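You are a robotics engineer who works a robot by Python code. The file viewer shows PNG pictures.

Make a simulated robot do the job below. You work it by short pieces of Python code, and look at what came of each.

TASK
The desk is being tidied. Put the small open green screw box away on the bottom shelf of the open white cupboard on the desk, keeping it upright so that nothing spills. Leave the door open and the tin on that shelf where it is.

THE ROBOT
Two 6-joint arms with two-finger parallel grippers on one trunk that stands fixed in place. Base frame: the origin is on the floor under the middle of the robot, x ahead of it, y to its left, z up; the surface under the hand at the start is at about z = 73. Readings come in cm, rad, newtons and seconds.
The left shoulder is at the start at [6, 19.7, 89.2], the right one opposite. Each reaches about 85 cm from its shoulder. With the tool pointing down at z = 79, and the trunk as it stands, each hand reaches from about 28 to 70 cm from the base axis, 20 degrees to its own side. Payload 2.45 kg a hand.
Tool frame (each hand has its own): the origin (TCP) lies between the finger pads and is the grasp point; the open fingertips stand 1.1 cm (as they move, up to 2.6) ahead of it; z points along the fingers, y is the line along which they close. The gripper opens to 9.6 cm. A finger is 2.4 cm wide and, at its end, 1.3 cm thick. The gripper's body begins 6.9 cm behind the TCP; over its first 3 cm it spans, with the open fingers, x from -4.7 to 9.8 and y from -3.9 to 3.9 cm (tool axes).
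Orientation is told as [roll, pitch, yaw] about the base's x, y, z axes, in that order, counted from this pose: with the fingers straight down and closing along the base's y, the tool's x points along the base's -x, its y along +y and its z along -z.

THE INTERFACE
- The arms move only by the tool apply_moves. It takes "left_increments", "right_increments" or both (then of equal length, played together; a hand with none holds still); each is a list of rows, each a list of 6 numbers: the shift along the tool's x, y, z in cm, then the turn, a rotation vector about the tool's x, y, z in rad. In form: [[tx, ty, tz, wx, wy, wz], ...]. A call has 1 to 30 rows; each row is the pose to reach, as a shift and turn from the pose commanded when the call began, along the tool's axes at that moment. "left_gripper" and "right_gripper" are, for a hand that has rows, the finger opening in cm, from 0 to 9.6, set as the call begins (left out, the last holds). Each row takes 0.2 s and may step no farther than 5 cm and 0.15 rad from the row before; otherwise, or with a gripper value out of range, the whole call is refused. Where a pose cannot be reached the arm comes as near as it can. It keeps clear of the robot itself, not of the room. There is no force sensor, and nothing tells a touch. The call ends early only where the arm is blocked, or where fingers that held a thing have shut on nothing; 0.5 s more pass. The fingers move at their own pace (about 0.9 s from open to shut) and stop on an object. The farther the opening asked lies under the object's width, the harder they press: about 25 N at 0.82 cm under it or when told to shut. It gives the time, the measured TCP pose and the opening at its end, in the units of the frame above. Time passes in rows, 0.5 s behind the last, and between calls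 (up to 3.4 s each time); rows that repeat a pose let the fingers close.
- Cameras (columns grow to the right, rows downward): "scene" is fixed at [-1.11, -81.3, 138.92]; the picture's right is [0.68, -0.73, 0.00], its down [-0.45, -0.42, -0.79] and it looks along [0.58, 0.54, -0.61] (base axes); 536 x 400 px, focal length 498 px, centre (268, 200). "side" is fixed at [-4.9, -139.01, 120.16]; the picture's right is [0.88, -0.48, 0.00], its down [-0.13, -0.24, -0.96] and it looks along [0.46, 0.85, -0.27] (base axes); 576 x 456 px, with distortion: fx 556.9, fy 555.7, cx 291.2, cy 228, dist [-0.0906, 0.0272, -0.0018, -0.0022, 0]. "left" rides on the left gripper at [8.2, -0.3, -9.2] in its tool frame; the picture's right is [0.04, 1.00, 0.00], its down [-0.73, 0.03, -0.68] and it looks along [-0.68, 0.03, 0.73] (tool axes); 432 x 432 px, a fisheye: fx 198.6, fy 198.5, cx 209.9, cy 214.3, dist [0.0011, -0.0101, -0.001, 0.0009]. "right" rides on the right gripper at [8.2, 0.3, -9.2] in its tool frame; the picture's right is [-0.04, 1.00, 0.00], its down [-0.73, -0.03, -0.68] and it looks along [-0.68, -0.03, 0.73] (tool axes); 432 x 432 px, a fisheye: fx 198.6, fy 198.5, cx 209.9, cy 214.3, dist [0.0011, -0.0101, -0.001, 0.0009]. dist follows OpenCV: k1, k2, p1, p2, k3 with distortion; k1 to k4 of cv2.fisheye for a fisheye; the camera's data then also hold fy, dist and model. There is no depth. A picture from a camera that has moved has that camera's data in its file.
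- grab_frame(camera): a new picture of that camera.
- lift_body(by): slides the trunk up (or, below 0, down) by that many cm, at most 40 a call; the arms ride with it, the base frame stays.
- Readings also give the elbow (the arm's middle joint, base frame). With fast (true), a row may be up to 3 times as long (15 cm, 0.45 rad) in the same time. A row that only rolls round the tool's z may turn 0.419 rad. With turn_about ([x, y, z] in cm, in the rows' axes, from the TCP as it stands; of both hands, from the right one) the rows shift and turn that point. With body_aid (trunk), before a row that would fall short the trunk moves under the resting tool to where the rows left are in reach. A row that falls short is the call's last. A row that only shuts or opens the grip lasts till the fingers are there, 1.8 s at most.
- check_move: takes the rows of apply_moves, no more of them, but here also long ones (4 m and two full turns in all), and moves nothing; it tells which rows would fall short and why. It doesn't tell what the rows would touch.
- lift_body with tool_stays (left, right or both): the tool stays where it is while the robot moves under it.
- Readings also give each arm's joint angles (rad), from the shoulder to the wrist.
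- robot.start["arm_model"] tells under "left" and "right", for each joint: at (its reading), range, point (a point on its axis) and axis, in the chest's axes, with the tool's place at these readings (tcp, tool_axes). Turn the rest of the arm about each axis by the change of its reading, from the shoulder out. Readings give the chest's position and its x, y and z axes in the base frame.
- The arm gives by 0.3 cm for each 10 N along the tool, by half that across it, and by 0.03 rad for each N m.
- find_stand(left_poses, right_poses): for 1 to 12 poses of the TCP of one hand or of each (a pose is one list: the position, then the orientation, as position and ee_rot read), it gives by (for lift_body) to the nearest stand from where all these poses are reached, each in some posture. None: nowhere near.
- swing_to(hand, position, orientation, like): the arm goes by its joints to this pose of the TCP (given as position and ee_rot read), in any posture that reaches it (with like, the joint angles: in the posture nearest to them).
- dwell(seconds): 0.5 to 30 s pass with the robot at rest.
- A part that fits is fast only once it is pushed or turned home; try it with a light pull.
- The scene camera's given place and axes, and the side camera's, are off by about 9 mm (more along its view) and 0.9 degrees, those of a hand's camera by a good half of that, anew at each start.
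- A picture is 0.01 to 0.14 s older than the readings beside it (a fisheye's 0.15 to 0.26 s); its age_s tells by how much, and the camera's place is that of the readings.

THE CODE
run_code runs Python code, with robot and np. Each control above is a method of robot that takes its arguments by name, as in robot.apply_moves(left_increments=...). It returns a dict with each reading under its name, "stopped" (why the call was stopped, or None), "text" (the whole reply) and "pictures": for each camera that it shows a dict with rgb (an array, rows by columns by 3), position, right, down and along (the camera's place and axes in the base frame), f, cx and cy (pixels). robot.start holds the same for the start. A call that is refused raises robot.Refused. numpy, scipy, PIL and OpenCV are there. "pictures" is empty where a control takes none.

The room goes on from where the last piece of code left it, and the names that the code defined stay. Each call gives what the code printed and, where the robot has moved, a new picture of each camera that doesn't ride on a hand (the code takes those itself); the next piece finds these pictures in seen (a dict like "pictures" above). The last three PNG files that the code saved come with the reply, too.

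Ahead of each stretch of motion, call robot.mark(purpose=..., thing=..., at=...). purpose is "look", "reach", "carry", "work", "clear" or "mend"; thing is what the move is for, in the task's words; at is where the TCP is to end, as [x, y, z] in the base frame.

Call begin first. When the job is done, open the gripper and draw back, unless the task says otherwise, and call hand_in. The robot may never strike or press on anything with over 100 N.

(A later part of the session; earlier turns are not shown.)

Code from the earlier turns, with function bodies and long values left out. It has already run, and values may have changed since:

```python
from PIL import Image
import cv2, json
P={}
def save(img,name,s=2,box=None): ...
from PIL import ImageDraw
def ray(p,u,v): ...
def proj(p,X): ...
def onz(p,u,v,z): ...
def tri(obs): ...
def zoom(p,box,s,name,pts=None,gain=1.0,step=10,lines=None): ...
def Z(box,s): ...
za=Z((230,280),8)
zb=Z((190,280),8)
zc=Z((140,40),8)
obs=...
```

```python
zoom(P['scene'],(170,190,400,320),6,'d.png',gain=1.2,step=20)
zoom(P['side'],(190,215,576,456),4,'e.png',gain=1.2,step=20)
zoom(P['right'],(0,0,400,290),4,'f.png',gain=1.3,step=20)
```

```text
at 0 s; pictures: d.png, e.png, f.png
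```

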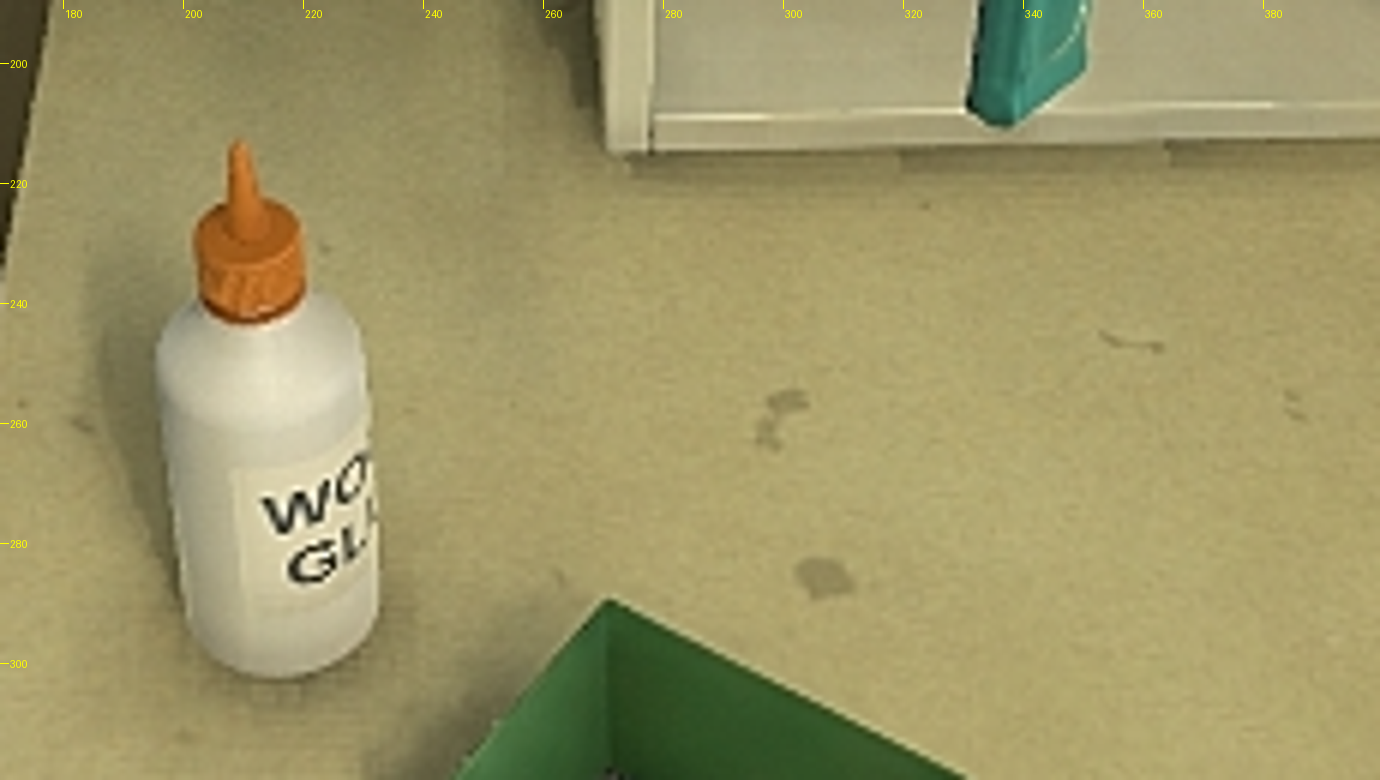

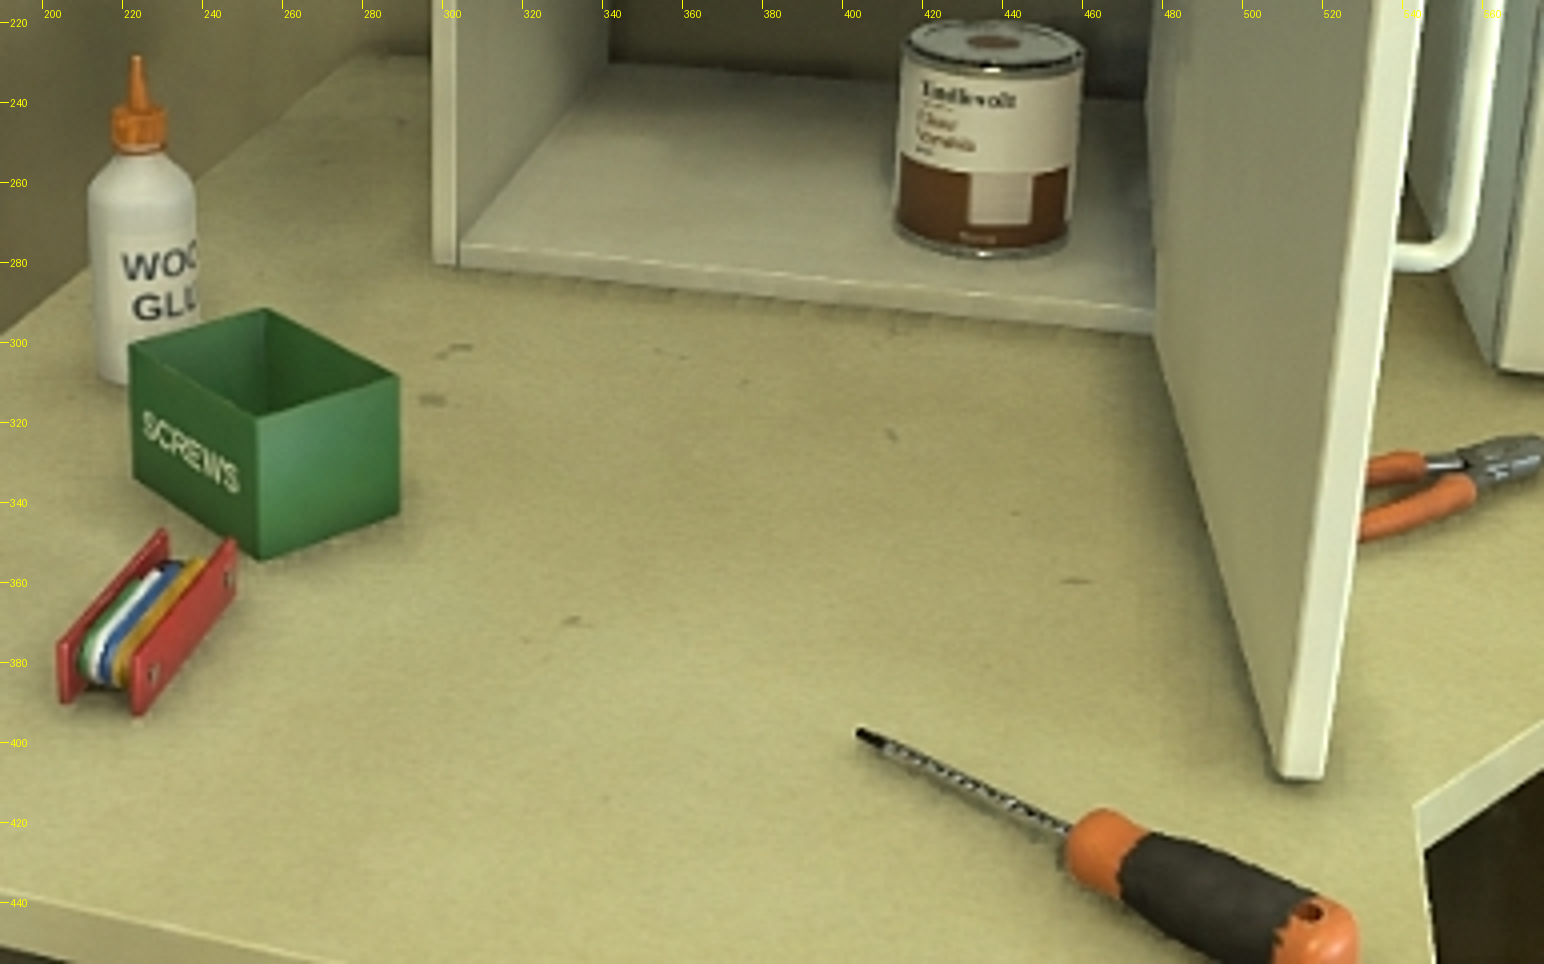

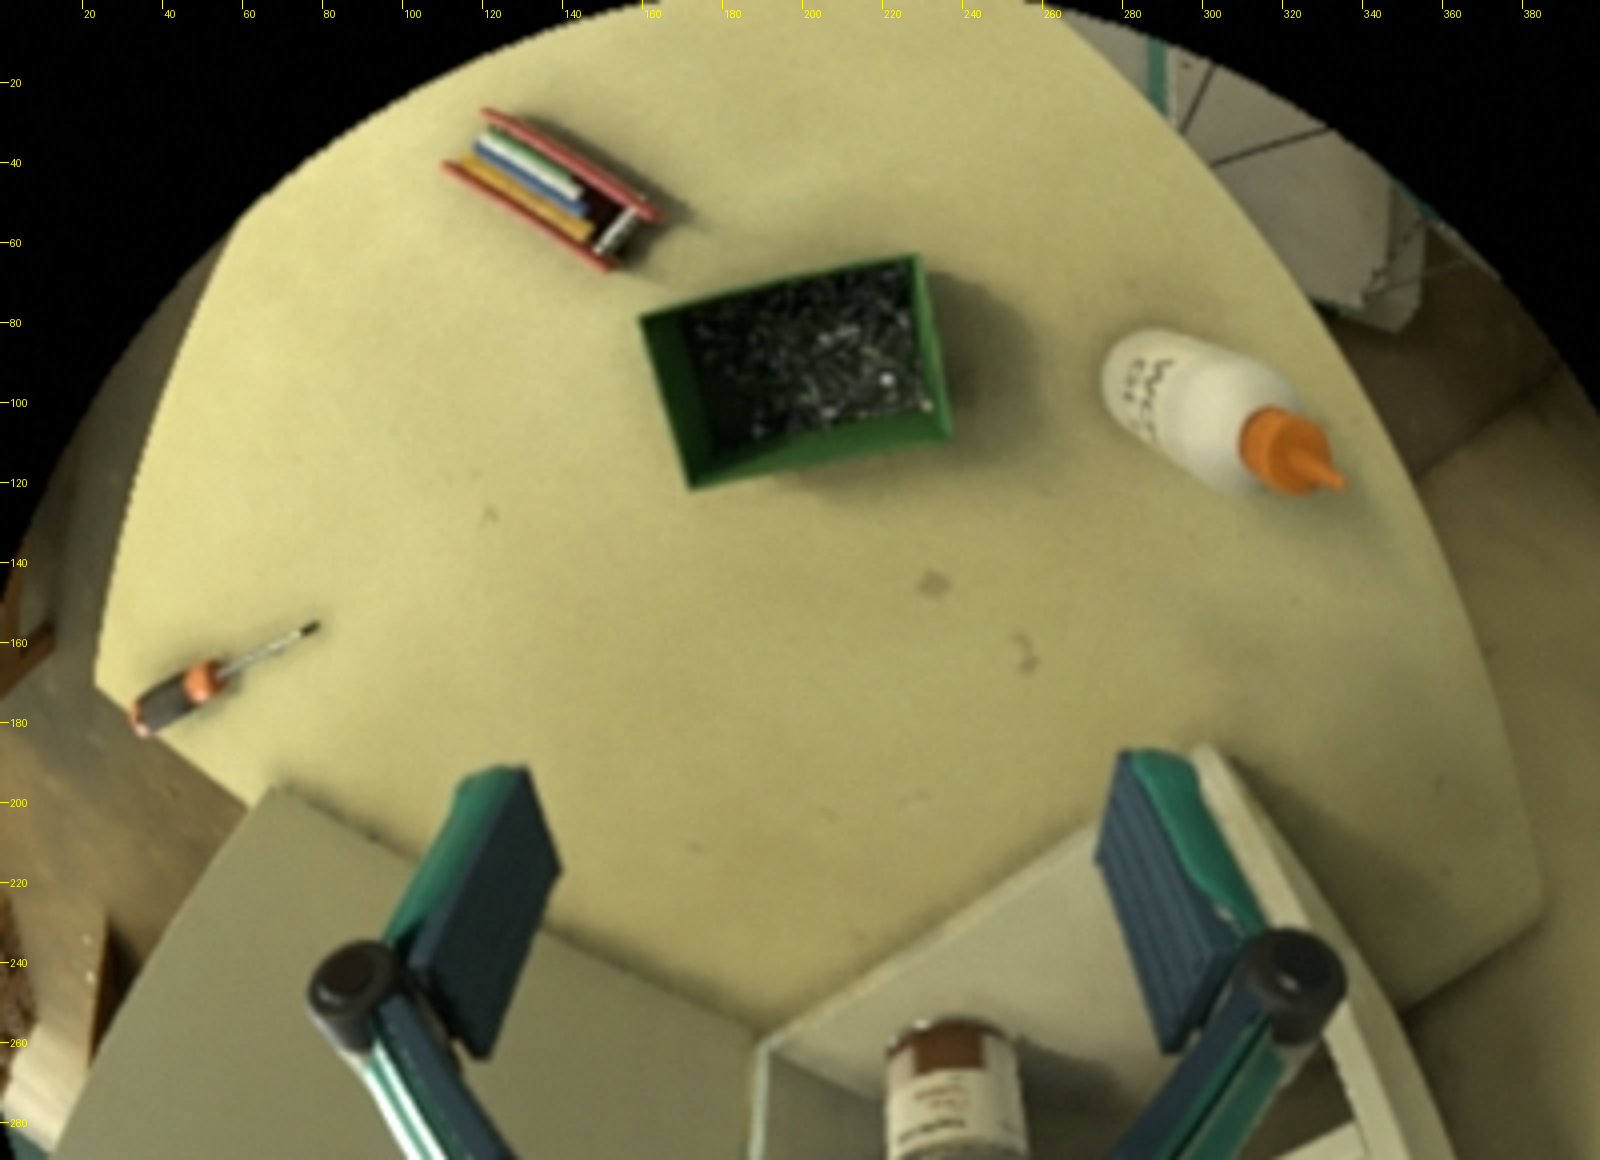

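```python
from scipy.optimize import least_squares
from scipy.spatial.transform import Rotation as Rot
s1=Z((255,0),5); d1=Z((285,30),4); r1=Z((160,160),5)
s2=Z((100,60),5); d2=Z((160,20),7); l2=Z((0,30),4)
s3=Z((170,190),6); d3=Z((190,215),4); r3=Z((0,0),4)
s0=Z((0,0),2.5)
O=dict(obs)
O.pop('Cb'); 
O['glue']=[('scene',*s3(238,142)),('side',*d3(136,56)),('right',*r3(1342,484))]
O['spot']=[('scene',*s3(824,577)),('side',*d3(431,400)),('right',*r3(932,584)),('left',*l2(106,466))]
O['spot2']=[('scene',*s3(788,401)),('side',*d3(461,348)),('right',*r3(1027,662)),('left',*l2(187,528))]
O['spot3']=[('scene',*s0(1012,978)),('side',*d3(571,621)),('right',*r3(490,514))]
O['spot4']=[('scene',*s2(561,543)),('left',*l2(784,636)),('side',*d3(402,121))]
O['spot5']=[('scene',*s0(1297,835)),('side',*d3(1077,581))]
O['spot6']=[('scene',*s0(1091,685)),('side',*d3(891,434)),('right',*r3(694,847))]
O['cFL']=[('scene',*s3(607,154)),('side',*d3(433,265)),('right',*r1(712,128)),('left',*l2(377,592))]
O['deskfar']=[('scene',*s2(467,246)),('side',*d3(360,56)),('right',*r3(1545,915))]
O['tin']=[('scene',*s1(839,642)),('side',*d1(614,781)),('right',*r1(402,671))]
O['shelfL_top']=[('side',*d1(80,556)),('right',*r1(905,645))]
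O['shelfL_bot']=[('side',*d1(80,581)),('right',*r1(890,603))]
O['floorL']=[('scene',*s3(653,117)),('side',*d3(459,244))]
O['floorR']=[('scene',*s1(1103,1027)),('right',*r1(168,510))]
O['sdtip']=[('side',*d3(858,732)),('right',*r3(319,625))]
O['doorbot']=[('side',*d3(1280,777)),('right',*r3(275,785))]
O['hex1']=[('side',*zb(324,538)),('right',*zc(203,113)),('scene',*za(428,946))]
O['hex2']=[('side',*zb(462,557)),('right',*zc(106,216)),('scene',*za(610,944))]
ondesk=['Ab','Db','spot','spot2','spot3','spot4','spot5','spot6','cFL','deskfar']
rp=np.array(robot.start['right_position']);lp=np.array(robot.start['left_position'])
K=[ # known points
 (rp+[-1.2,4.8,-1.1],[('scene',*s2(851,577)),('side',*d2(654,1141)),('right',*r3(1120,751))]),
 (rp+[1.2,4.8,-1.1],[('scene',*s2(915,540)),('side',*d2(741,1137)),('right',*r3(1095,860))]),
 (rp+[-1.2,-4.8,-1.1],[('right',*r3(527,766)),('scene',*s2(1156,740))]),
 (rp+[1.2,-4.8,-1.1],[('right',*r3(563,870))]),
 (lp+[-1.2,4.8,-1.1],[('scene',*s2(92,209)),('side',*d2(296,1135)),('left',*l2(1122,590))]),
 (lp+[1.2,4.8,-1.1],[('scene',*s2(144,187)),('side',*d2(357,1133)),('left',*l2(1087,700))]),
 (lp+[-1.2,-4.8,-1.1],[('left',*l2(517,574))]),
 (lp+[1.2,-4.8,-1.1],[('left',*l2(544,686))]),
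 (rp+[0,0,22.16],[('side',*d2(768,234))]),
]
cams=['scene','side','left','right']
def adj(p,x):
    q=dict(p);R=Rot.from_rotvec(x[3:]).as_matrix()
    q['position']=np.array(p['position'])+x[:3]
    for k in ['right','down','along']: q[k]=R@np.array(p[k])
    return q
names=list(O)
x0=np.concatenate([np.zeros(24),[73]]+[tri([(P[c],u,v) for c,u,v in O[n]])[0] for n in names])
def res(x,verb=False):
    C={c:adj(P[c],x[6*i:6*i+6]) for i,c in enumerate(cams)};r=[]
    for i,c in enumerate(cams):
        k=1 if i<2 else .6
        r+=list(x[6*i:6*i+3]/(.7*k))+list(x[6*i+3:6*i+6]/(.011*k))
    r.append((x[24]-73)/1.0)
    for j,n in enumerate(names):
        X=x[25+3*j:28+3*j];ee=[]
        for c,u,v in O[n]:
            e=proj(C[c],X)[0]-[u,v]; r+=list(e/.6);ee.append(e.round(1))
        if n in ondesk: r.append((X[2]-x[24])/.05)
        if verb: print(n,X.round(2),ee)
    for X,o in K:
        for c,u,v in o:
            e=proj(C[c],X)[0]-[u,v]; r+=list(e/(.8 if c in('scene','side') else 1.5))
            if verb: print(c,e.round(1))
    return np.array(r)
sol=least_squares(res,x0,loss='soft_l1');res(sol.x,True)
print(sol.x[:24].reshape(4,6).round(3),sol.x[24])
C={c:adj(P[c],sol.x[6*i:6*i+6]) for i,c in enumerate(cams)}
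W={n:sol.x[25+3*j:28+3*j] for j,n in enumerate(names)}
```

```text
A [ 29.23 -46.78  79.86] [array([-0.1,  0. ]), array([ 0.1, -0. ]), array([-0., -0.])]
B [ 36.88 -45.5   79.92] [array([0. , 0.1]), array([ 0. , -0.1]), array([0.1, 0. ])]
C [ 38.72 -56.13  79.85] [array([0.1, 0.2]), array([-0.2, -0.1]), array([0.1, 0.2])]
D [ 31.07 -57.41  79.83] [array([ 0.1, -0. ]), array([-0., -0.]), array([ 0.1, -0.1])]
Ab [ 29.14 -46.8   72.99] [array([0., 0.]), array([ 0., -0.])]
Db [ 30.96 -57.53  72.99] [array([ 0.1, -0.1]), array([-0.2,  0.1])]
glue [ 34.62 -34.87  90.52] [array([0.2, 0.4]), array([-0. , -0.1]), array([0.3, 0.1])]
spot [ 46.16 -45.48  72.99] [array([0.1, 0.4]), array([ 0.1, -0.1]), array([ 0.3, -0.1]), array([-0. ,  0.2])]
spot2 [ 50.96 -40.04  72.99] [array([0. , 0.4]), array([-0.1, -0.1]), array([0.2, 0.4]), array([-0.1, -0.1])]
spot3 [ 40.41 -68.41  72.99] [array([0.2, 0.2]), array([ 0. , -0.3]), array([ 0.3, -0.1])]
spot4 [58.94 -6.32 72.99] [array([ 0.2, -0. ]), array([-0. ,  0.6]), array([-19.6,  10.3])]
spot5 [ 61.48 -76.41  72.99] [array([ 0.1, -0.1]), array([-0.1, -0. ])]
spot6 [ 64.22 -60.5   73.  ] [array([0. , 0.2]), array([-0.1,  0.3]), array([0.3, 0.3])]
cFL [ 55.99 -27.7   72.99] [array([ 0.1, -0.4]), array([ 0.2, -0.3]), array([-0.3, -0.4]), array([ 0.1, -0.3])]
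deskfar [74.58 19.04 72.99] [array([0., 0.]), array([ 0. , -0.9]), array([-0.2, -0.3])]
tin [ 86.27 -42.38  86.39] [array([-0.1, -0.2]), array([-0.1,  0.6]), array([-0.3,  0.4])]
shelfL_top [ 57.06 -28.97 100.56] [array([ 0.2, -0.4]), array([-0. , -0.3])]
shelfL_bot [ 56.94 -29.1   99.02] [array([-0. ,  0.1]), array([0. , 0.1])]
floorL [ 57.18 -28.7   74.37] [array([ 0., -0.]), array([-0.,  0.])]
floorR [ 86.34 -57.23  73.94] [array([-0. ,  0.1]), array([0. , 0.2])]
sdtip [ 44.99 -81.76  73.45] [array([ 0.1, -0.1]), array([ 0. , -0.2])]
doorbot [ 56.71 -91.97  73.36] [array([ 0., -0.]), array([ 0. , -0.1])]
hex1 [ 26.63 -57.19  75.43] [array([0.5, 0.5]), array([-0.7, -0.2]), array([-0.6, -0.5])]
hex2 [ 28.78 -59.49  75.5 ] [array([-0.1,  0.5]), array([-0.6,  0.1]), array([-0.3, -0.5])]
scene [0.8 0.2]
side [0.6 0.2]
right [-0.5 -0.1]
scene [ 0.4 -0.2]
side [-0.2 -0.4]
right [-0.5  0.2]
right [ 0.5 -0.3]
scene [-1.  -0.2]
right [0.4 0. ]
scene [-0.6 -0.1]
side [0.5 0.4]
left [-0.3 -0.3]
scene [-0.5  0.2]
side [ 0.3 -0.1]
left [0.  0.6]
left [ 0.3 -0.8]
left [0.3 0.2]
side [-0.4 -0.3]
[[-0.179  0.468 -0.01  -0.006  0.009  0.004]
 [ 0.062 -0.302 -0.012  0.011 -0.002  0.009]
 [ 0.602  0.407 -0.044  0.002 -0.009  0.   ]
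 [-0.082  0.286 -0.208 -0.007  0.003  0.009]] 72.98941650745738
at 0 s; pictures: none, as the robot has not moved
```

```python
def onplane(p,u,v,n,d0):
    o,d=ray(p,u,v);n=np.array(n,float);return o+d*(d0-n@o)/(n@d)
o_c=W['floorL'][:2]
fr=onz(C['scene'],*s1(1103,1027),74.4);print('floorR',fr)
uu=(fr[:2]-o_c);print(np.linalg.norm(uu));uu/=np.linalg.norm(uu);ww=np.array([-uu[1],uu[0]]);print(uu,ww,np.degrees(np.arctan2(ww[1],ww[0])))
def cup(X): X=np.array(X);return np.array([(X[:2]-o_c)@uu,(X[:2]-o_c)@ww,X[2]]).round(2)
def uncup(u,w,z): return np.r_[o_c+u*uu+w*ww,z]
print('backL',cup(onz(C['side'],*d1(229,801),74.4)),'backR',cup(onz(C['scene'],*s1(822,524),74.4)))
print('tin',cup(W['tin']),cup(onz(C['scene'],*s1(707,635),86.4)),cup(onz(C['scene'],*s1(970,660),86.4)))
print('shelf',cup(W['shelfL_top']),cup(W['shelfL_bot']),cup(onz(C['scene'],*s1(1297,445),100.56)),cup(onz(C['scene'],*s1(470,456),100.56)),cup(onz(C['scene'],*s1(470,499),99.02)))
print('door',cup(W['doorbot']),'glue',cup(W['glue']))
bc=np.mean([W[k] for k in 'ABCD'],0);print('box',bc,cup(bc))
print('hex far',onz(C['right'],*r3(484,110),75.5),onz(C['right'],*r3(444,164),75.5))
zoom(P['right'],(220,175,350,335),7,'a.png',gain=2.0)
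zoom(P['scene'],(225,95,370,220),8,'b.png',gain=1.6)
zoom(P['left'],(220,165,350,325),7,'c.png',gain=2.0)
```

```text
floorR [ 85.74370845 -57.38891062  74.4       ]
40.48193580167576
[ 0.70560743 -0.70860296] [0.70860296 0.70560743] 44.878638435097535
backL [-0.27 43.97 74.4 ] backR [40.64 43.88 74.4 ]
tin [30.22 10.96 86.39] [24.88 11.6  86.4 ] [35.18  9.25 86.4 ]
shelf [  0.11  -0.27 100.56] [ 0.11 -0.45 99.02] [ 40.28  -0.44 100.56] [ 11.7   -0.34 100.56] [11.83 -0.5  99.02]
door [ 44.5  -44.97  73.36] glue [-11.55 -20.33  90.52]
box [ 33.97295735 -51.45442563  79.86604211] [ -0.25 -32.5   79.87]
hex far [ 19.4282716  -64.59163451  75.5       ] [ 21.62626687 -66.73554931  75.5       ]
at 0 s; pictures: a.png, b.png, c.png
```

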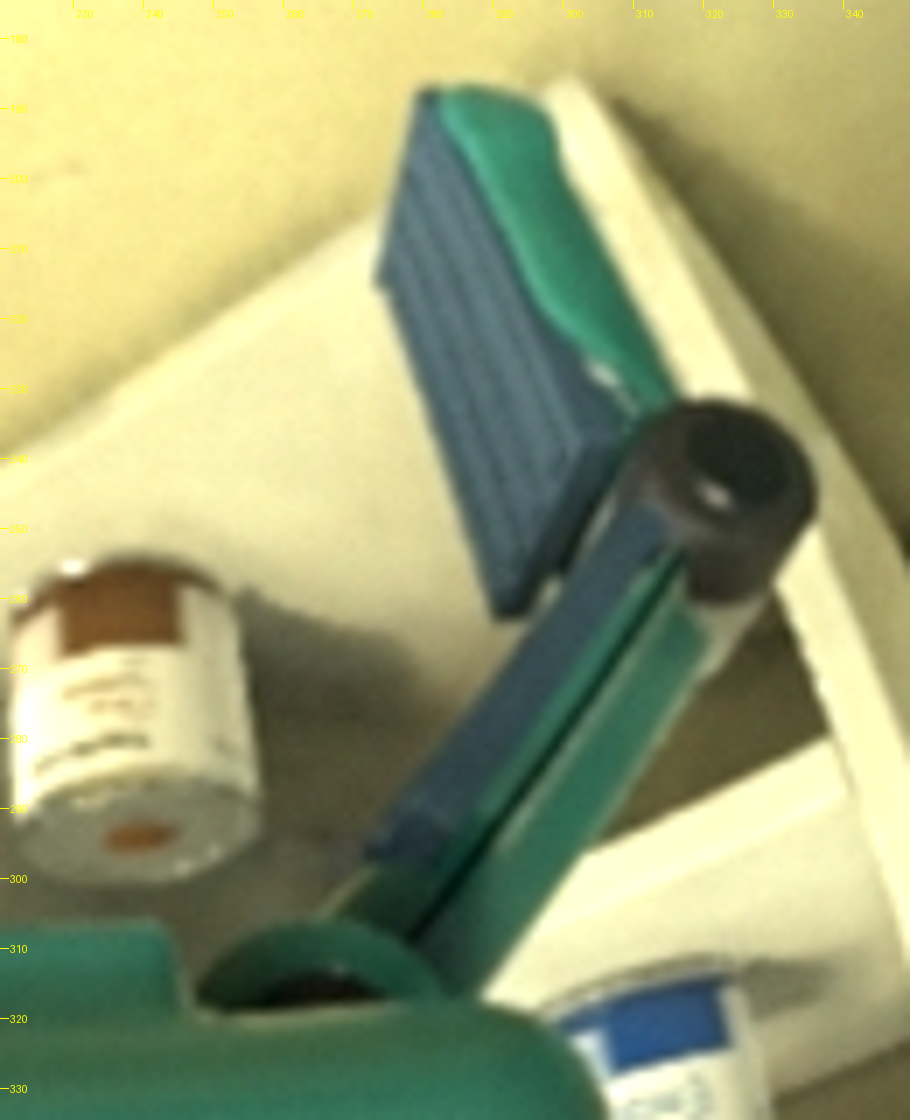

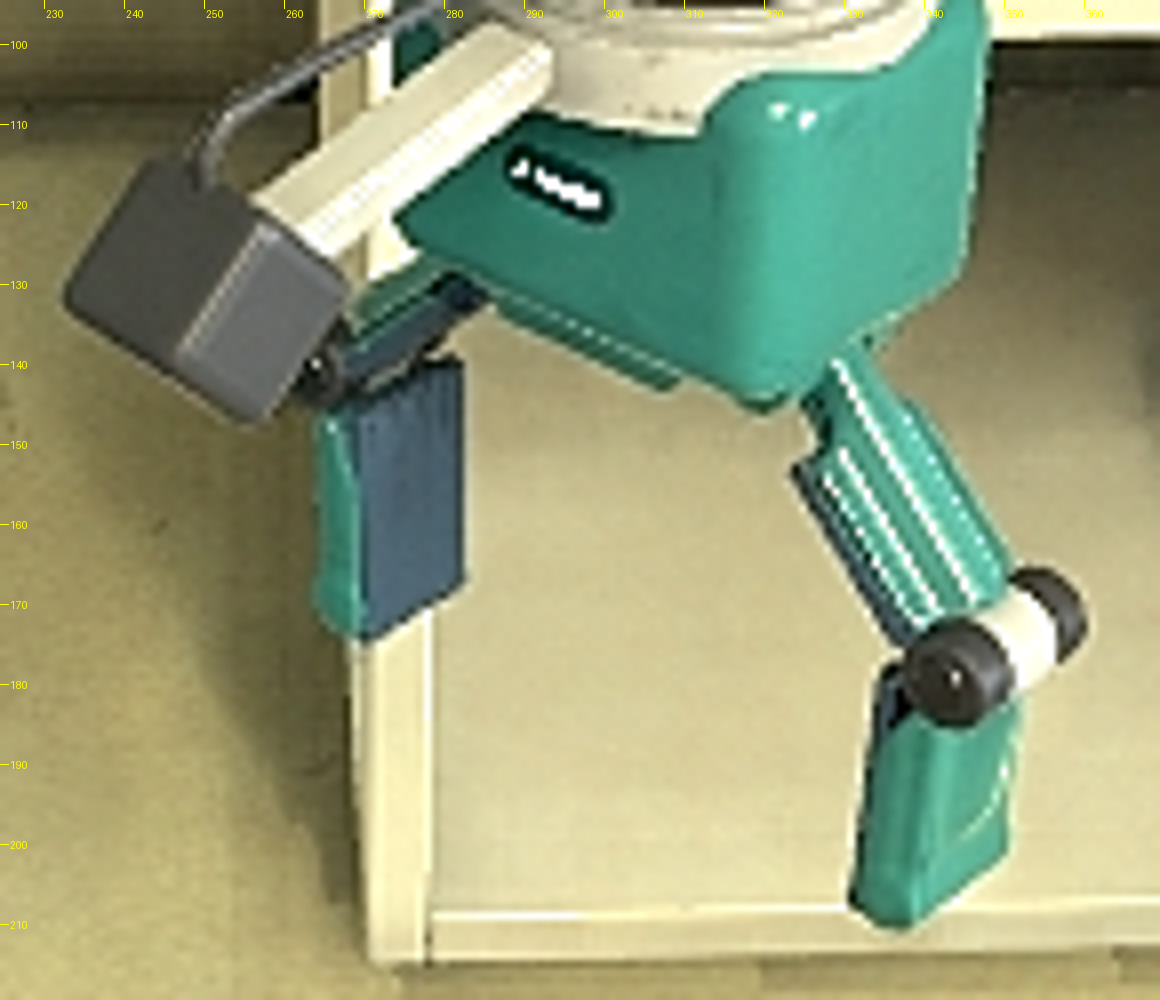

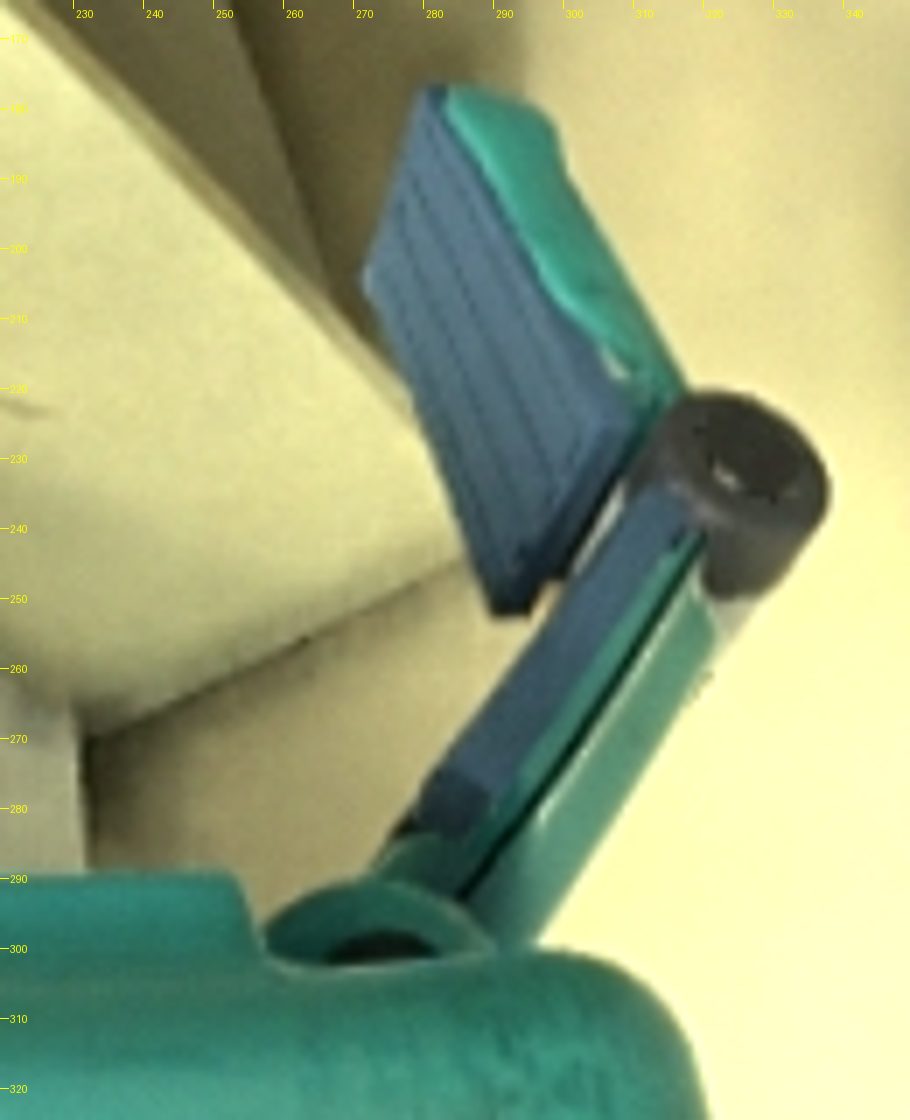

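```python
r4=Z((220,175),7)
R0=np.diag([-1.,1,-1])
tl=lambda X:(R0.T@(X-rp)).round(2)
print('pad back',tl(onplane(C['right'],*r4(494,618),[0,1,0],rp[1]+4.8)),tl(onplane(C['right'],*r4(580,445),[0,1,0],rp[1]+4.8)))
for nm,pt in [('link front',(640,505)),('link back',(405,812))]:
    print(nm,tl(onplane(C['right'],*r4(*pt),[1,0,0],rp[0]-1.1)))
s4=Z((225,95),8)
print('knuckle',tl(tri([(C['right'],*r3(352,980)),(C['scene'],*s4(945,685))])[0]))
print('pivot',tl(onplane(C['right'],*r4(325,1010),[1,0,0],rp[0]-1.6)))
for nm,pt in [('cam outer',(366,719)),('cam low',(438,785)),('cam top',(436,645)),('back lump',(965,810)),('back lump top',(965,677)),('wrist r',(916,234))]:
    print(nm,tl(onplane(C['side'],*d2(*pt),[0,1,0],rp[1])))
print('body corner',tl(tri([(C['side'],*d2(755,845)),(C['scene'],*s4(765,398))])[0]))
AM=robot.start['arm_model']['right']
chest=np.array(robot.start['chest position']);CA=np.array(robot.start['chest axes']).T
def fk(q,dz=0):
    T=np.eye(4);pts=[]
    for i in range(7):
        a=np.array(AM['axis'][i]);p=np.array(AM['point'][i])
        pts.append((T@np.r_[p,1])[:3])
        if np.linalg.norm(a)<.5: continue
        R=Rot.from_rotvec(a/np.linalg.norm(a)*(q[i]-AM['at'][i])).as_matrix()
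        M=np.eye(4);M[:3,:3]=R;M[:3,3]=p-R@p;T=T@M
    tcp=(T@np.r_[AM['tcp'],1])[:3];R=T[:3,:3]@np.array(AM['tool_axes']).T
    c=chest+[0,0,dz]
    return c+CA@tcp,CA@R,np.array([c+CA@p for p in pts])
idx=[0,1,3,4,5,6];rng=np.array(AM['range'])
def ik(p,R,q0,dz=0):
    def f(x):
        q=np.zeros(7);q[idx]=x;a,b,_=fk(q,dz)
        return np.r_[a-p,20*Rot.from_matrix(R.T@b).as_rotvec()]
    s=least_squares(f,np.clip(np.array(q0)[idx],rng[idx,0]+1e-4,rng[idx,1]-1e-4),bounds=(rng[idx,0],rng[idx,1]))
    q=np.zeros(7);q[idx]=s.x;return q,np.linalg.norm(s.fun)
def ori(head,pitch,up=True):
    h,t=np.radians(head),np.radians(pitch)
    z=np.array([np.cos(h)*np.cos(t),np.sin(h)*np.cos(t),-np.sin(t)])
    x=np.array([np.cos(h)*np.sin(t),np.sin(h)*np.sin(t),np.cos(t)])*(1 if up else -1)
    return np.stack([x,np.cross(z,x),z],1)
q0=np.array(robot.start['right_joint angles'])
for up in (True,False):
  for pit in (25,35,45,55):
    qs=q0.copy(); qs[6]=1.5 if up else -1.5
    q,e=ik(np.array([34.2,-53,78]),ori(99.8,pit,up),qs);pts=fk(q)[2]
    print(up,pit,'grasp',q.round(2),round(e,2),pts[3].round(0),pts[5].round(0))
    q,e=ik(uncup(13,10,79.5),ori(45,pit,up),q);pts=fk(q)[2]
    print('     place',q.round(2),round(e,2),cup(pts[3]),cup(pts[5]))
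```

```text
pad back [-0.75  4.8  -3.32] [ 1.43  4.8  -3.38]
link front [ 1.1   5.29 -3.68]
link back [ 1.1   3.11 -5.78]
knuckle [ 1.13 -6.11 -3.49]
pivot [ 1.6   2.36 -7.07]
cam outer [ 10.73   0.   -10.76]
cam low [ 8.95  0.   -9.11]
cam top [  8.89   0.   -12.44]
back lump [-5.51  0.   -7.81]
back lump top [ -5.52   0.   -11.21]
wrist r [ -4.16   0.   -22.19]
body corner [ 2.2  -3.48 -7.59]
True 25 grasp [1.02 0.86 0.   0.92 0.29 2.01 0.47] 2.69 [ 21. -48.  99.] [ 36. -71.  89.]
     place [0.42 1.01 0.   0.91 0.99 0.95 1.29] 0.0 [-11.06 -22.14  98.83] [ 13.05 -10.08  88.87]
True 35 grasp [0.99 0.86 0.   0.84 0.22 2.01 0.47] 0.34 [ 21. -48.  99.] [ 37. -71.  91.]
     place [0.37 1.   0.   0.83 0.72 0.94 1.53] 0.0 [-11.6  -20.99  99.55] [13.04 -8.15 92.21]
True 45 grasp [0.96 0.74 0.   1.01 0.14 1.82 0.47] 0.0 [ 20. -47. 103.] [ 37. -68.  94.]
     place [0.32 1.03 0.   0.69 0.45 1.02 1.77] 0.0 [-12.03 -19.16  99.08] [13.04 -5.67 95.17]
True 55 grasp [0.93 0.61 0.   1.2  0.07 1.6  0.48] 0.0 [ 19. -45. 107.] [ 36. -66.  96.]
     place [0.27 1.17 0.   0.35 0.22 1.25 1.98] 0.0 [-12.41 -15.91  95.54] [13.03 -2.71 97.66]
False 25 grasp [ 1.02  0.86  0.    0.92  0.29  2.01 -2.67] 2.69 [ 21. -48.  99.] [ 36. -71.  89.]
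     place [ 0.42  1.01  0.    0.91  0.99  0.95 -1.86] 0.0 [-11.06 -22.15  98.84] [ 13.04 -10.08  88.87]
False 35 grasp [ 0.99  0.86  0.    0.84  0.22  2.01 -2.67] 0.34 [ 21. -48.  99.] [ 37. -71.  91.]
     place [ 0.37  1.    0.    0.83  0.72  0.94 -1.61] 0.0 [-11.6  -20.99  99.55] [13.04 -8.15 92.21]
False 45 grasp [ 0.96  0.74  0.    1.01  0.14  1.82 -2.68] 0.0 [ 20. -47. 103.] [ 37. -68.  94.]
     place [ 0.32  1.03  0.    0.69  0.45  1.02 -1.37] 0.0 [-12.03 -19.16  99.09] [13.03 -5.67 95.17]
False 55 grasp [ 0.93  0.61  0.    1.2   0.07  1.6  -2.66] 0.0 [ 19. -45. 107.] [ 36. -66.  96.]
     place [ 0.27  1.17  0.    0.35  0.22  1.25 -1.16] 0.0 [-12.41 -15.92  95.56] [13.03 -2.71 97.65]
at 0 s; pictures: none, as the robot has not moved
```

```python
def Rof(e): return Rot.from_euler('xyz',e).as_matrix()@R0
def eul(R): return Rot.from_matrix(R@R0.T).as_euler('xyz')
def rows_from(p0,Ra,poses):
    return [[float(v) for v in np.r_[Ra.T@(p-p0),Rot.from_matrix(Ra.T@R).as_rotvec()]] for p,R in poses]
def ease(t): return t*t*(3-2*t)
def slerp(Ra,Rb,s): return Ra@Rot.from_rotvec(s*Rot.from_matrix(Ra.T@Rb).as_rotvec()).as_matrix()
def bez(pts,s):
    pts=[np.array(p,float) for p in pts]
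    while len(pts)>1: pts=[a+(b-a)*s for a,b in zip(pts,pts[1:])]
    return pts[0]
la=(W['A']-W['D']+W['B']-W['C'])[:2];sa=(W['B']-W['A']+W['C']-W['D'])[:2]
print(np.degrees(np.arctan2(la[1],la[0])),np.degrees(np.arctan2(sa[1],sa[0])),np.linalg.norm(la)/2,np.linalg.norm(sa)/2)
HB=99.7;PIT=40
lv=np.array([np.cos(np.radians(HB)),np.sin(np.radians(HB)),0])
G=np.r_[bc[:2],79.87-1.3]-0.3*lv;RG=ori(HB,PIT)
PRE=G-3.5*lv+[0,0,5.5]
cmd_p,cmd_R=rp.copy(),R0.copy()
N=18
path1=[(bez([cmd_p,cmd_p+[-1,-5,-6],PRE-2*lv+[0,0,4],PRE],ease(i/N)),slerp(cmd_R,RG,ease(i/N))) for i in range(1,N+1)]
path2=[(PRE+(G-PRE)*ease(i/6),RG) for i in range(1,7)]
ZC=G[2]+1.4+1.6
ENT=uncup(12.5,-9.5,ZC);RP=ori(44.9,PIT);PL=uncup(12.5,10,G[2]+1.4)
path3=[(bez([G,G+[0,0,6],uncup(12.5,-24,ZC+1),ENT],ease(i/18)),ori(HB+(44.9-HB)*ease(max(0,(i-2)/16)),PIT)) for i in range(1,19)]
path4=[(uncup(12.5,-9.5+19.5*i/6,ZC),RP) for i in range(1,7)]+[(PL,RP)]
def segd(p,a,b):
    t=np.clip((p-a)@(b-a)/((b-a)@(b-a)),0,1);return np.linalg.norm(a+t*(b-a)-p)
for dz in (0,6):
    q=q0.copy();print('dz',dz)
    for k,(p,R) in enumerate(path1+path2+path3+path4):
        q,e=ik(p,R,q,dz);pts=fk(q,dz)[2]
        g=min(segd(W['glue'],pts[1],pts[3]),segd(W['glue'],pts[3],pts[5]))
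        if k%3==2 or k>44: print(k,p.round(1),q.round(2),round(e,2),'glue axis dist',round(g,1),'elbow',pts[3].round(0))
print(robot.check_move(right_increments=rows_from(cmd_p,cmd_R,path1+path2))['text'])
```

```text
99.83485022212963 9.493170439285002 10.7863264945984 7.7576711441575
dz 0
2 [ 37.9 -51.1 101.2] [ 0.52  0.25  0.    1.03 -0.29  1.75 -0.48] 0.0 glue axis dist 27.5 elbow [ 16. -36. 117.]
5 [ 37.2 -53.4  97.6] [ 0.63  0.4   0.    0.87 -0.23  1.89 -0.33] 0.0 glue axis dist 24.7 elbow [ 19. -39. 113.]
8 [ 36.1 -55.2  92.6] [ 0.76  0.57  0.    0.75 -0.13  2.01 -0.1 ] 0.47 glue axis dist 21.7 elbow [ 21. -42. 109.]
11 [ 35.2 -55.9  88. ] [0.87 0.65 0.   0.78 0.01 2.01 0.18] 1.55 glue axis dist 21.0 elbow [ 21. -45. 106.]
14 [ 34.7 -55.6  85. ] [0.95 0.71 0.   0.82 0.14 2.01 0.41] 1.82 glue axis dist 20.9 elbow [ 20. -46. 104.]
17 [ 34.6 -55.2  84.1] [0.97 0.73 0.   0.84 0.2  2.01 0.51] 1.74 glue axis dist 20.9 elbow [ 20. -47. 103.]
20 [ 34.3 -53.5  81.3] [0.97 0.78 0.   0.85 0.19 2.01 0.5 ] 0.11 glue axis dist 20.1 elbow [ 21. -47. 102.]
23 [ 34.  -51.8  78.6] [0.97 0.75 0.   1.01 0.18 1.88 0.47] 0.0 glue axis dist 20.5 elbow [ 21. -47. 103.]
26 [ 34.3 -51.8  79.8] [0.96 0.74 0.   1.   0.19 1.9  0.49] 0.0 glue axis dist 20.6 elbow [ 20. -47. 103.]
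29 [ 36.7 -52.   81.8] [0.96 0.73 0.   0.94 0.3  1.91 0.63] 0.0 glue axis dist 20.7 elbow [ 20. -47. 103.]
32 [ 42.8 -51.8  82.7] [0.92 0.76 0.   0.87 0.45 1.81 0.88] 0.0 glue axis dist 19.7 elbow [ 22. -46. 103.]
35 [ 50.7 -49.9  82.4] [0.83 0.75 0.   0.93 0.58 1.54 1.12] 0.0 glue axis dist 18.6 elbow [ 23. -45. 104.]
38 [ 56.9 -46.3  81.8] [0.72 0.7  0.   1.1  0.65 1.23 1.26] 0.0 glue axis dist 18.1 elbow [ 24. -43. 105.]
41 [ 59.3 -44.3  81.6] [0.66 0.68 0.   1.19 0.69 1.08 1.31] 0.0 glue axis dist 17.2 elbow [ 25. -42. 107.]
44 [ 66.2 -37.4  81.6] [0.49 0.78 0.   1.08 0.66 0.98 1.46] 0.0 glue axis dist 13.7 elbow [ 29. -39. 105.]
45 [ 68.5 -35.1  81.6] [0.43 0.83 0.   1.02 0.64 0.96 1.53] 0.0 glue axis dist 12.7 elbow [ 31. -37. 104.]
46 [ 70.8 -32.8  81.6] [0.38 0.89 0.   0.93 0.61 0.96 1.6 ] 0.0 glue axis dist 11.6 elbow [ 32. -36. 103.]
47 [ 73.1 -30.5  81.6] [0.33 0.96 0.   0.81 0.58 0.97 1.68] 0.0 glue axis dist 10.1 elbow [ 34. -34. 101.]
48 [ 73.1 -30.5  80. ] [0.34 0.98 0.   0.82 0.59 0.94 1.65] 0.0 glue axis dist 9.6 elbow [ 34. -35. 100.]
dz 6
2 [ 37.9 -51.1 101.2] [ 0.56  0.22  0.    1.27 -0.28  1.53 -0.46] 0.0 glue axis dist 30.6 elbow [ 15. -36. 123.]
5 [ 37.2 -53.4  97.6] [ 0.67  0.38  0.    1.12 -0.22  1.67 -0.32] 0.0 glue axis dist 28.5 elbow [ 19. -39. 120.]
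8 [ 36.1 -55.2  92.6] [ 0.79  0.59  0.    0.91 -0.13  1.84 -0.11] 0.0 glue axis dist 25.2 elbow [ 21. -43. 114.]
11 [ 35.2 -55.9  88. ] [ 0.9   0.79  0.    0.72 -0.    1.99  0.15] 0.0 glue axis dist 22.1 elbow [ 22. -46. 108.]
14 [ 34.7 -55.6  85. ] [0.97 0.86 0.   0.73 0.12 2.01 0.38] 0.44 glue axis dist 21.6 elbow [ 22. -48. 105.]
17 [ 34.6 -55.2  84.1] [0.99 0.88 0.   0.74 0.18 2.01 0.47] 0.46 glue axis dist 21.6 elbow [ 21. -48. 105.]
20 [ 34.3 -53.5  81.3] [0.99 0.87 0.   0.87 0.17 1.91 0.45] 0.0 glue axis dist 21.7 elbow [ 21. -48. 105.]
23 [ 34.  -51.8  78.6] [0.99 0.85 0.   1.02 0.17 1.78 0.43] 0.0 glue axis dist 22.0 elbow [ 21. -48. 106.]
26 [ 34.3 -51.8  79.8] [0.98 0.83 0.   1.01 0.18 1.8  0.45] 0.0 glue axis dist 22.3 elbow [ 21. -48. 106.]
29 [ 36.7 -52.   81.8] [0.98 0.81 0.   0.98 0.28 1.8  0.58] 0.0 glue axis dist 22.5 elbow [ 21. -48. 107.]
32 [ 42.8 -51.8  82.7] [0.94 0.83 0.   0.92 0.44 1.7  0.81] 0.0 glue axis dist 21.7 elbow [ 22. -47. 106.]
35 [ 50.7 -49.9  82.4] [0.85 0.83 0.   0.97 0.58 1.45 1.03] 0.0 glue axis dist 20.7 elbow [ 24. -46. 107.]
38 [ 56.9 -46.3  81.8] [0.75 0.79 0.   1.13 0.68 1.15 1.16] 0.0 glue axis dist 20.0 elbow [ 25. -44. 109.]
41 [ 59.3 -44.3  81.6] [0.69 0.77 0.   1.22 0.74 1.   1.19] 0.0 glue axis dist 19.0 elbow [ 26. -43. 110.]
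44 [ 66.2 -37.4  81.6] [0.52 0.87 0.   1.11 0.72 0.91 1.34] 0.0 glue axis dist 16.0 elbow [ 30. -39. 108.]
45 [ 68.5 -35.1  81.6] [0.47 0.92 0.   1.05 0.7  0.89 1.41] 0.0 glue axis dist 15.2 elbow [ 32. -38. 107.]
46 [ 70.8 -32.8  81.6] [0.42 0.97 0.   0.96 0.67 0.88 1.48] 0.0 glue axis dist 14.4 elbow [ 33. -37. 106.]
47 [ 73.1 -30.5  81.6] [0.37 1.04 0.   0.85 0.64 0.89 1.56] 0.0 glue axis dist 13.3 elbow [ 35. -35. 104.]
48 [ 73.1 -30.5  80. ] [0.38 1.07 0.   0.85 0.65 0.88 1.53] 0.0 glue axis dist 12.5 elbow [ 35. -35. 104.]
right hand would fall short: row 9, 10, 11, 12, 13, 14, 15, 16, 17, 18, 19, 20, 21 (row 9: joint 5 at its end (1 is at the shoulder); short by 0.8 cm and 0.07 rad; another posture of the arm reaches the last pose; with body_aid the robot looks for a place from which the rows are in reach)
at 0 s; pictures: scene, side
```

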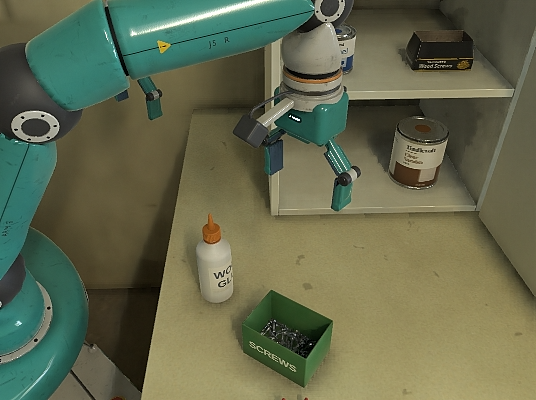

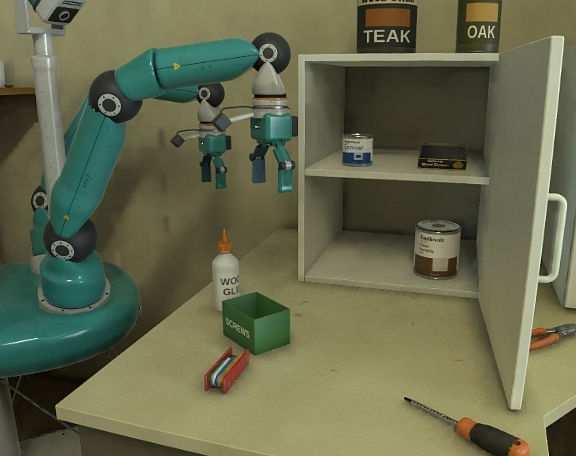

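```python
PRE=G-0.8*lv+[0,0,5.5];RPRE=ori(HB,48)
N=18
path1=[(bez([cmd_p,(cmd_p+PRE)/2+[-1,-.6,0],PRE],ease(i/N)),slerp(cmd_R,RPRE,ease(i/N))) for i in range(1,N+1)]
path2=[(PRE+(G-PRE)*ease(i/7),slerp(RPRE,RG,ease(i/7))) for i in range(1,8)]
q=q0.copy()
for k,(p,R) in enumerate(path1+path2):
    q,e=ik(p,R,q);print(k,p.round(1),q.round(2),round(e,2))
def steps(p0,Ra,path):
    a=[(p0,Ra)]+path
    return max(np.linalg.norm(x[0]-y[0]) for x,y in zip(a,a[1:])),max(Rot.from_matrix(x[1].T@y[1]).magnitude() for x,y in zip(a,a[1:]))
print(steps(cmd_p,cmd_R,path1+path2))
print(robot.check_move(right_increments=rows_from(cmd_p,cmd_R,path1+path2))['text'])
```

```text
0 [ 38.1 -50.1 102.5] [ 0.47  0.19  0.    1.09 -0.31  1.7  -0.52] 0.0
1 [ 38.  -50.2 102. ] [ 0.48  0.2   0.    1.09 -0.31  1.7  -0.5 ] 0.0
2 [ 37.7 -50.3 101.2] [ 0.5   0.21  0.    1.09 -0.3   1.72 -0.45] 0.0
3 [ 37.5 -50.5 100.3] [ 0.52  0.23  0.    1.09 -0.28  1.74 -0.4 ] 0.0
4 [ 37.1 -50.7  99.1] [ 0.55  0.26  0.    1.08 -0.26  1.76 -0.33] 0.0
5 [ 36.8 -50.9  97.8] [ 0.58  0.29  0.    1.07 -0.24  1.78 -0.26] 0.0
6 [ 36.4 -51.2  96.4] [ 0.62  0.32  0.    1.07 -0.21  1.8  -0.18] 0.0
7 [ 36.  -51.4  94.9] [ 0.66  0.36  0.    1.06 -0.17  1.82 -0.1 ] 0.0
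8 [ 35.7 -51.6  93.3] [ 0.7   0.4   0.    1.05 -0.14  1.84 -0.01] 0.0
9 [ 35.3 -51.8  91.8] [ 0.73  0.43  0.    1.04 -0.1   1.85  0.07] 0.0
10 [ 35.1 -52.   90.3] [ 0.77  0.47  0.    1.03 -0.05  1.86  0.16] 0.0
11 [ 34.8 -52.1  88.9] [ 0.81  0.5   0.    1.03 -0.01  1.87  0.24] 0.0
12 [ 34.6 -52.3  87.6] [0.84 0.54 0.   1.03 0.03 1.88 0.31] 0.0
13 [ 34.4 -52.4  86.4] [0.87 0.56 0.   1.02 0.06 1.88 0.38] 0.0
14 [ 34.3 -52.4  85.4] [0.89 0.58 0.   1.03 0.09 1.88 0.44] 0.0
15 [ 34.2 -52.5  84.7] [0.91 0.6  0.   1.03 0.12 1.87 0.48] 0.0
16 [ 34.2 -52.5  84.2] [0.92 0.61 0.   1.03 0.13 1.87 0.5 ] 0.0
17 [ 34.2 -52.5  84.1] [0.93 0.61 0.   1.03 0.14 1.87 0.51] 0.0
18 [ 34.2 -52.5  83.8] [0.93 0.62 0.   1.03 0.14 1.87 0.51] 0.0
19 [ 34.1 -52.4  83. ] [0.93 0.64 0.   1.03 0.15 1.87 0.5 ] 0.0
20 [ 34.1 -52.2  81.9] [0.94 0.66 0.   1.03 0.15 1.87 0.5 ] 0.0
21 [ 34.1 -52.1  80.7] [0.95 0.69 0.   1.03 0.16 1.87 0.49] 0.0
22 [ 34.1 -51.9  79.7] [0.96 0.72 0.   1.02 0.17 1.87 0.48] 0.0
23 [ 34.  -51.8  78.9] [0.96 0.74 0.   1.01 0.18 1.88 0.47] 0.0
24 [ 34.  -51.8  78.6] [0.97 0.75 0.   1.01 0.18 1.88 0.47] 0.0
(np.float64(1.5925407774095008), 0.1288319844828739)
every row is in reach
at 0 s; pictures: scene, side
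```

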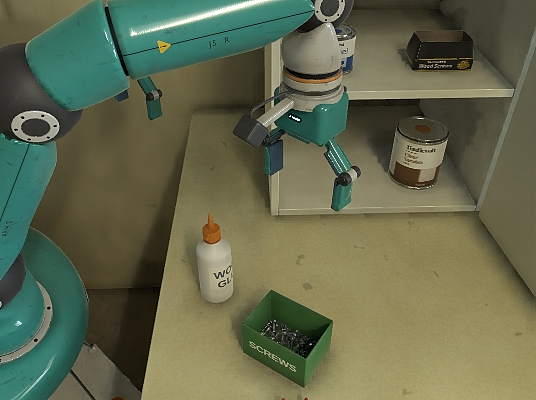

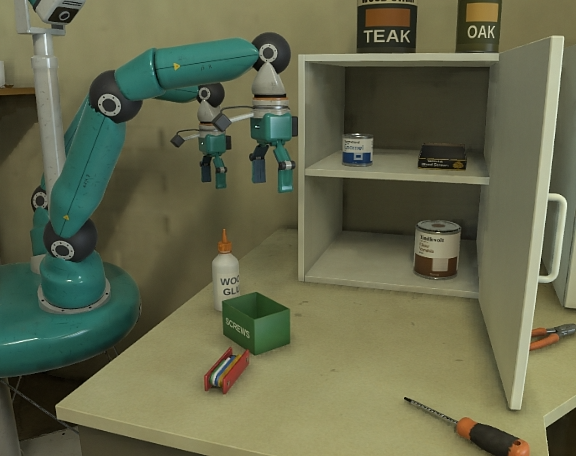

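```python
def go(path,grip=None):
    global cmd_p,cmd_R,last
    kw={} if grip is None else {'right_gripper':grip}
    last=robot.apply_moves(right_increments=rows_from(cmd_p,cmd_R,path),**kw)
    cmd_p,cmd_R=path[-1][0].copy(),path[-1][1].copy()
    print(last['text']);print('stopped',last['stopped'])
    print('err',(np.array(last['right_position'])-cmd_p).round(2),Rot.from_matrix(Rof(last['right_ee_rot'])@cmd_R.T).as_rotvec().round(3))
    return last
Rs=Rof(robot.start['right_ee_rot'])
HC={'position':Rs.T@(C['right']['position']-rp),**{k:Rs.T@C['right'][k] for k in('right','down','along')}}
def shot(c):
    p=dict(robot.grab_frame(camera=c)['pictures'][c])
    if c=='right':
        R=Rof(last['right_ee_rot']);t=np.array(last['right_position'])
        p['position']=t+R@HC['position']
        for k in('right','down','along'):p[k]=R@HC[k]
    else:
        for k in('position','right','down','along'):p[k]=C[c][k]
    return p
robot.mark(purpose='reach',thing='green screw box',at=[float(v) for v in G])
go(path1,9.6)
h=shot('right');rim=np.array([W[k] for k in 'ABCD'])
zoom(h,(40,40,400,380),3,'a.png',pts=proj(h,rim),gain=1.4,step=20)
```

```text
t: 4.6
left_position: [43.64, -4.53, 95.06]
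left_ee_rot: [0.0, 0.001, 0.0]
left_finger_gap: 9.63
left_joint angles: [-0.712, 0.604, 0.0, 1.347, -0.265, 1.431, 0.78]
left_elbow: [22.52, 14.95, 117.98]
right_position: [34.13, -52.46, 84.16]
right_ee_rot: [0.003, 0.732, -1.397]
right_finger_gap: 9.6
right_joint angles: [0.925, 0.609, 0.0, 1.023, 0.138, 1.876, 0.513]
right_elbow: [19.33, -45.03, 106.84]
right joints allow a turn about the tool's z of: [2.443, -3.491]
trunk travel left (down, up): [-36.7, 22.3]
chest position: [0.15, -0.06, 89.02]
chest axes: [[1.0, -0.0001, -0.0005], [0.0001, 1.0, 0.0], [0.0005, 0.0, 1.0]]
stopped None
err [-0.03  0.08  0.09] [-0.001 -0.002  0.002]
at 5 s; pictures: scene, side, a.png
```

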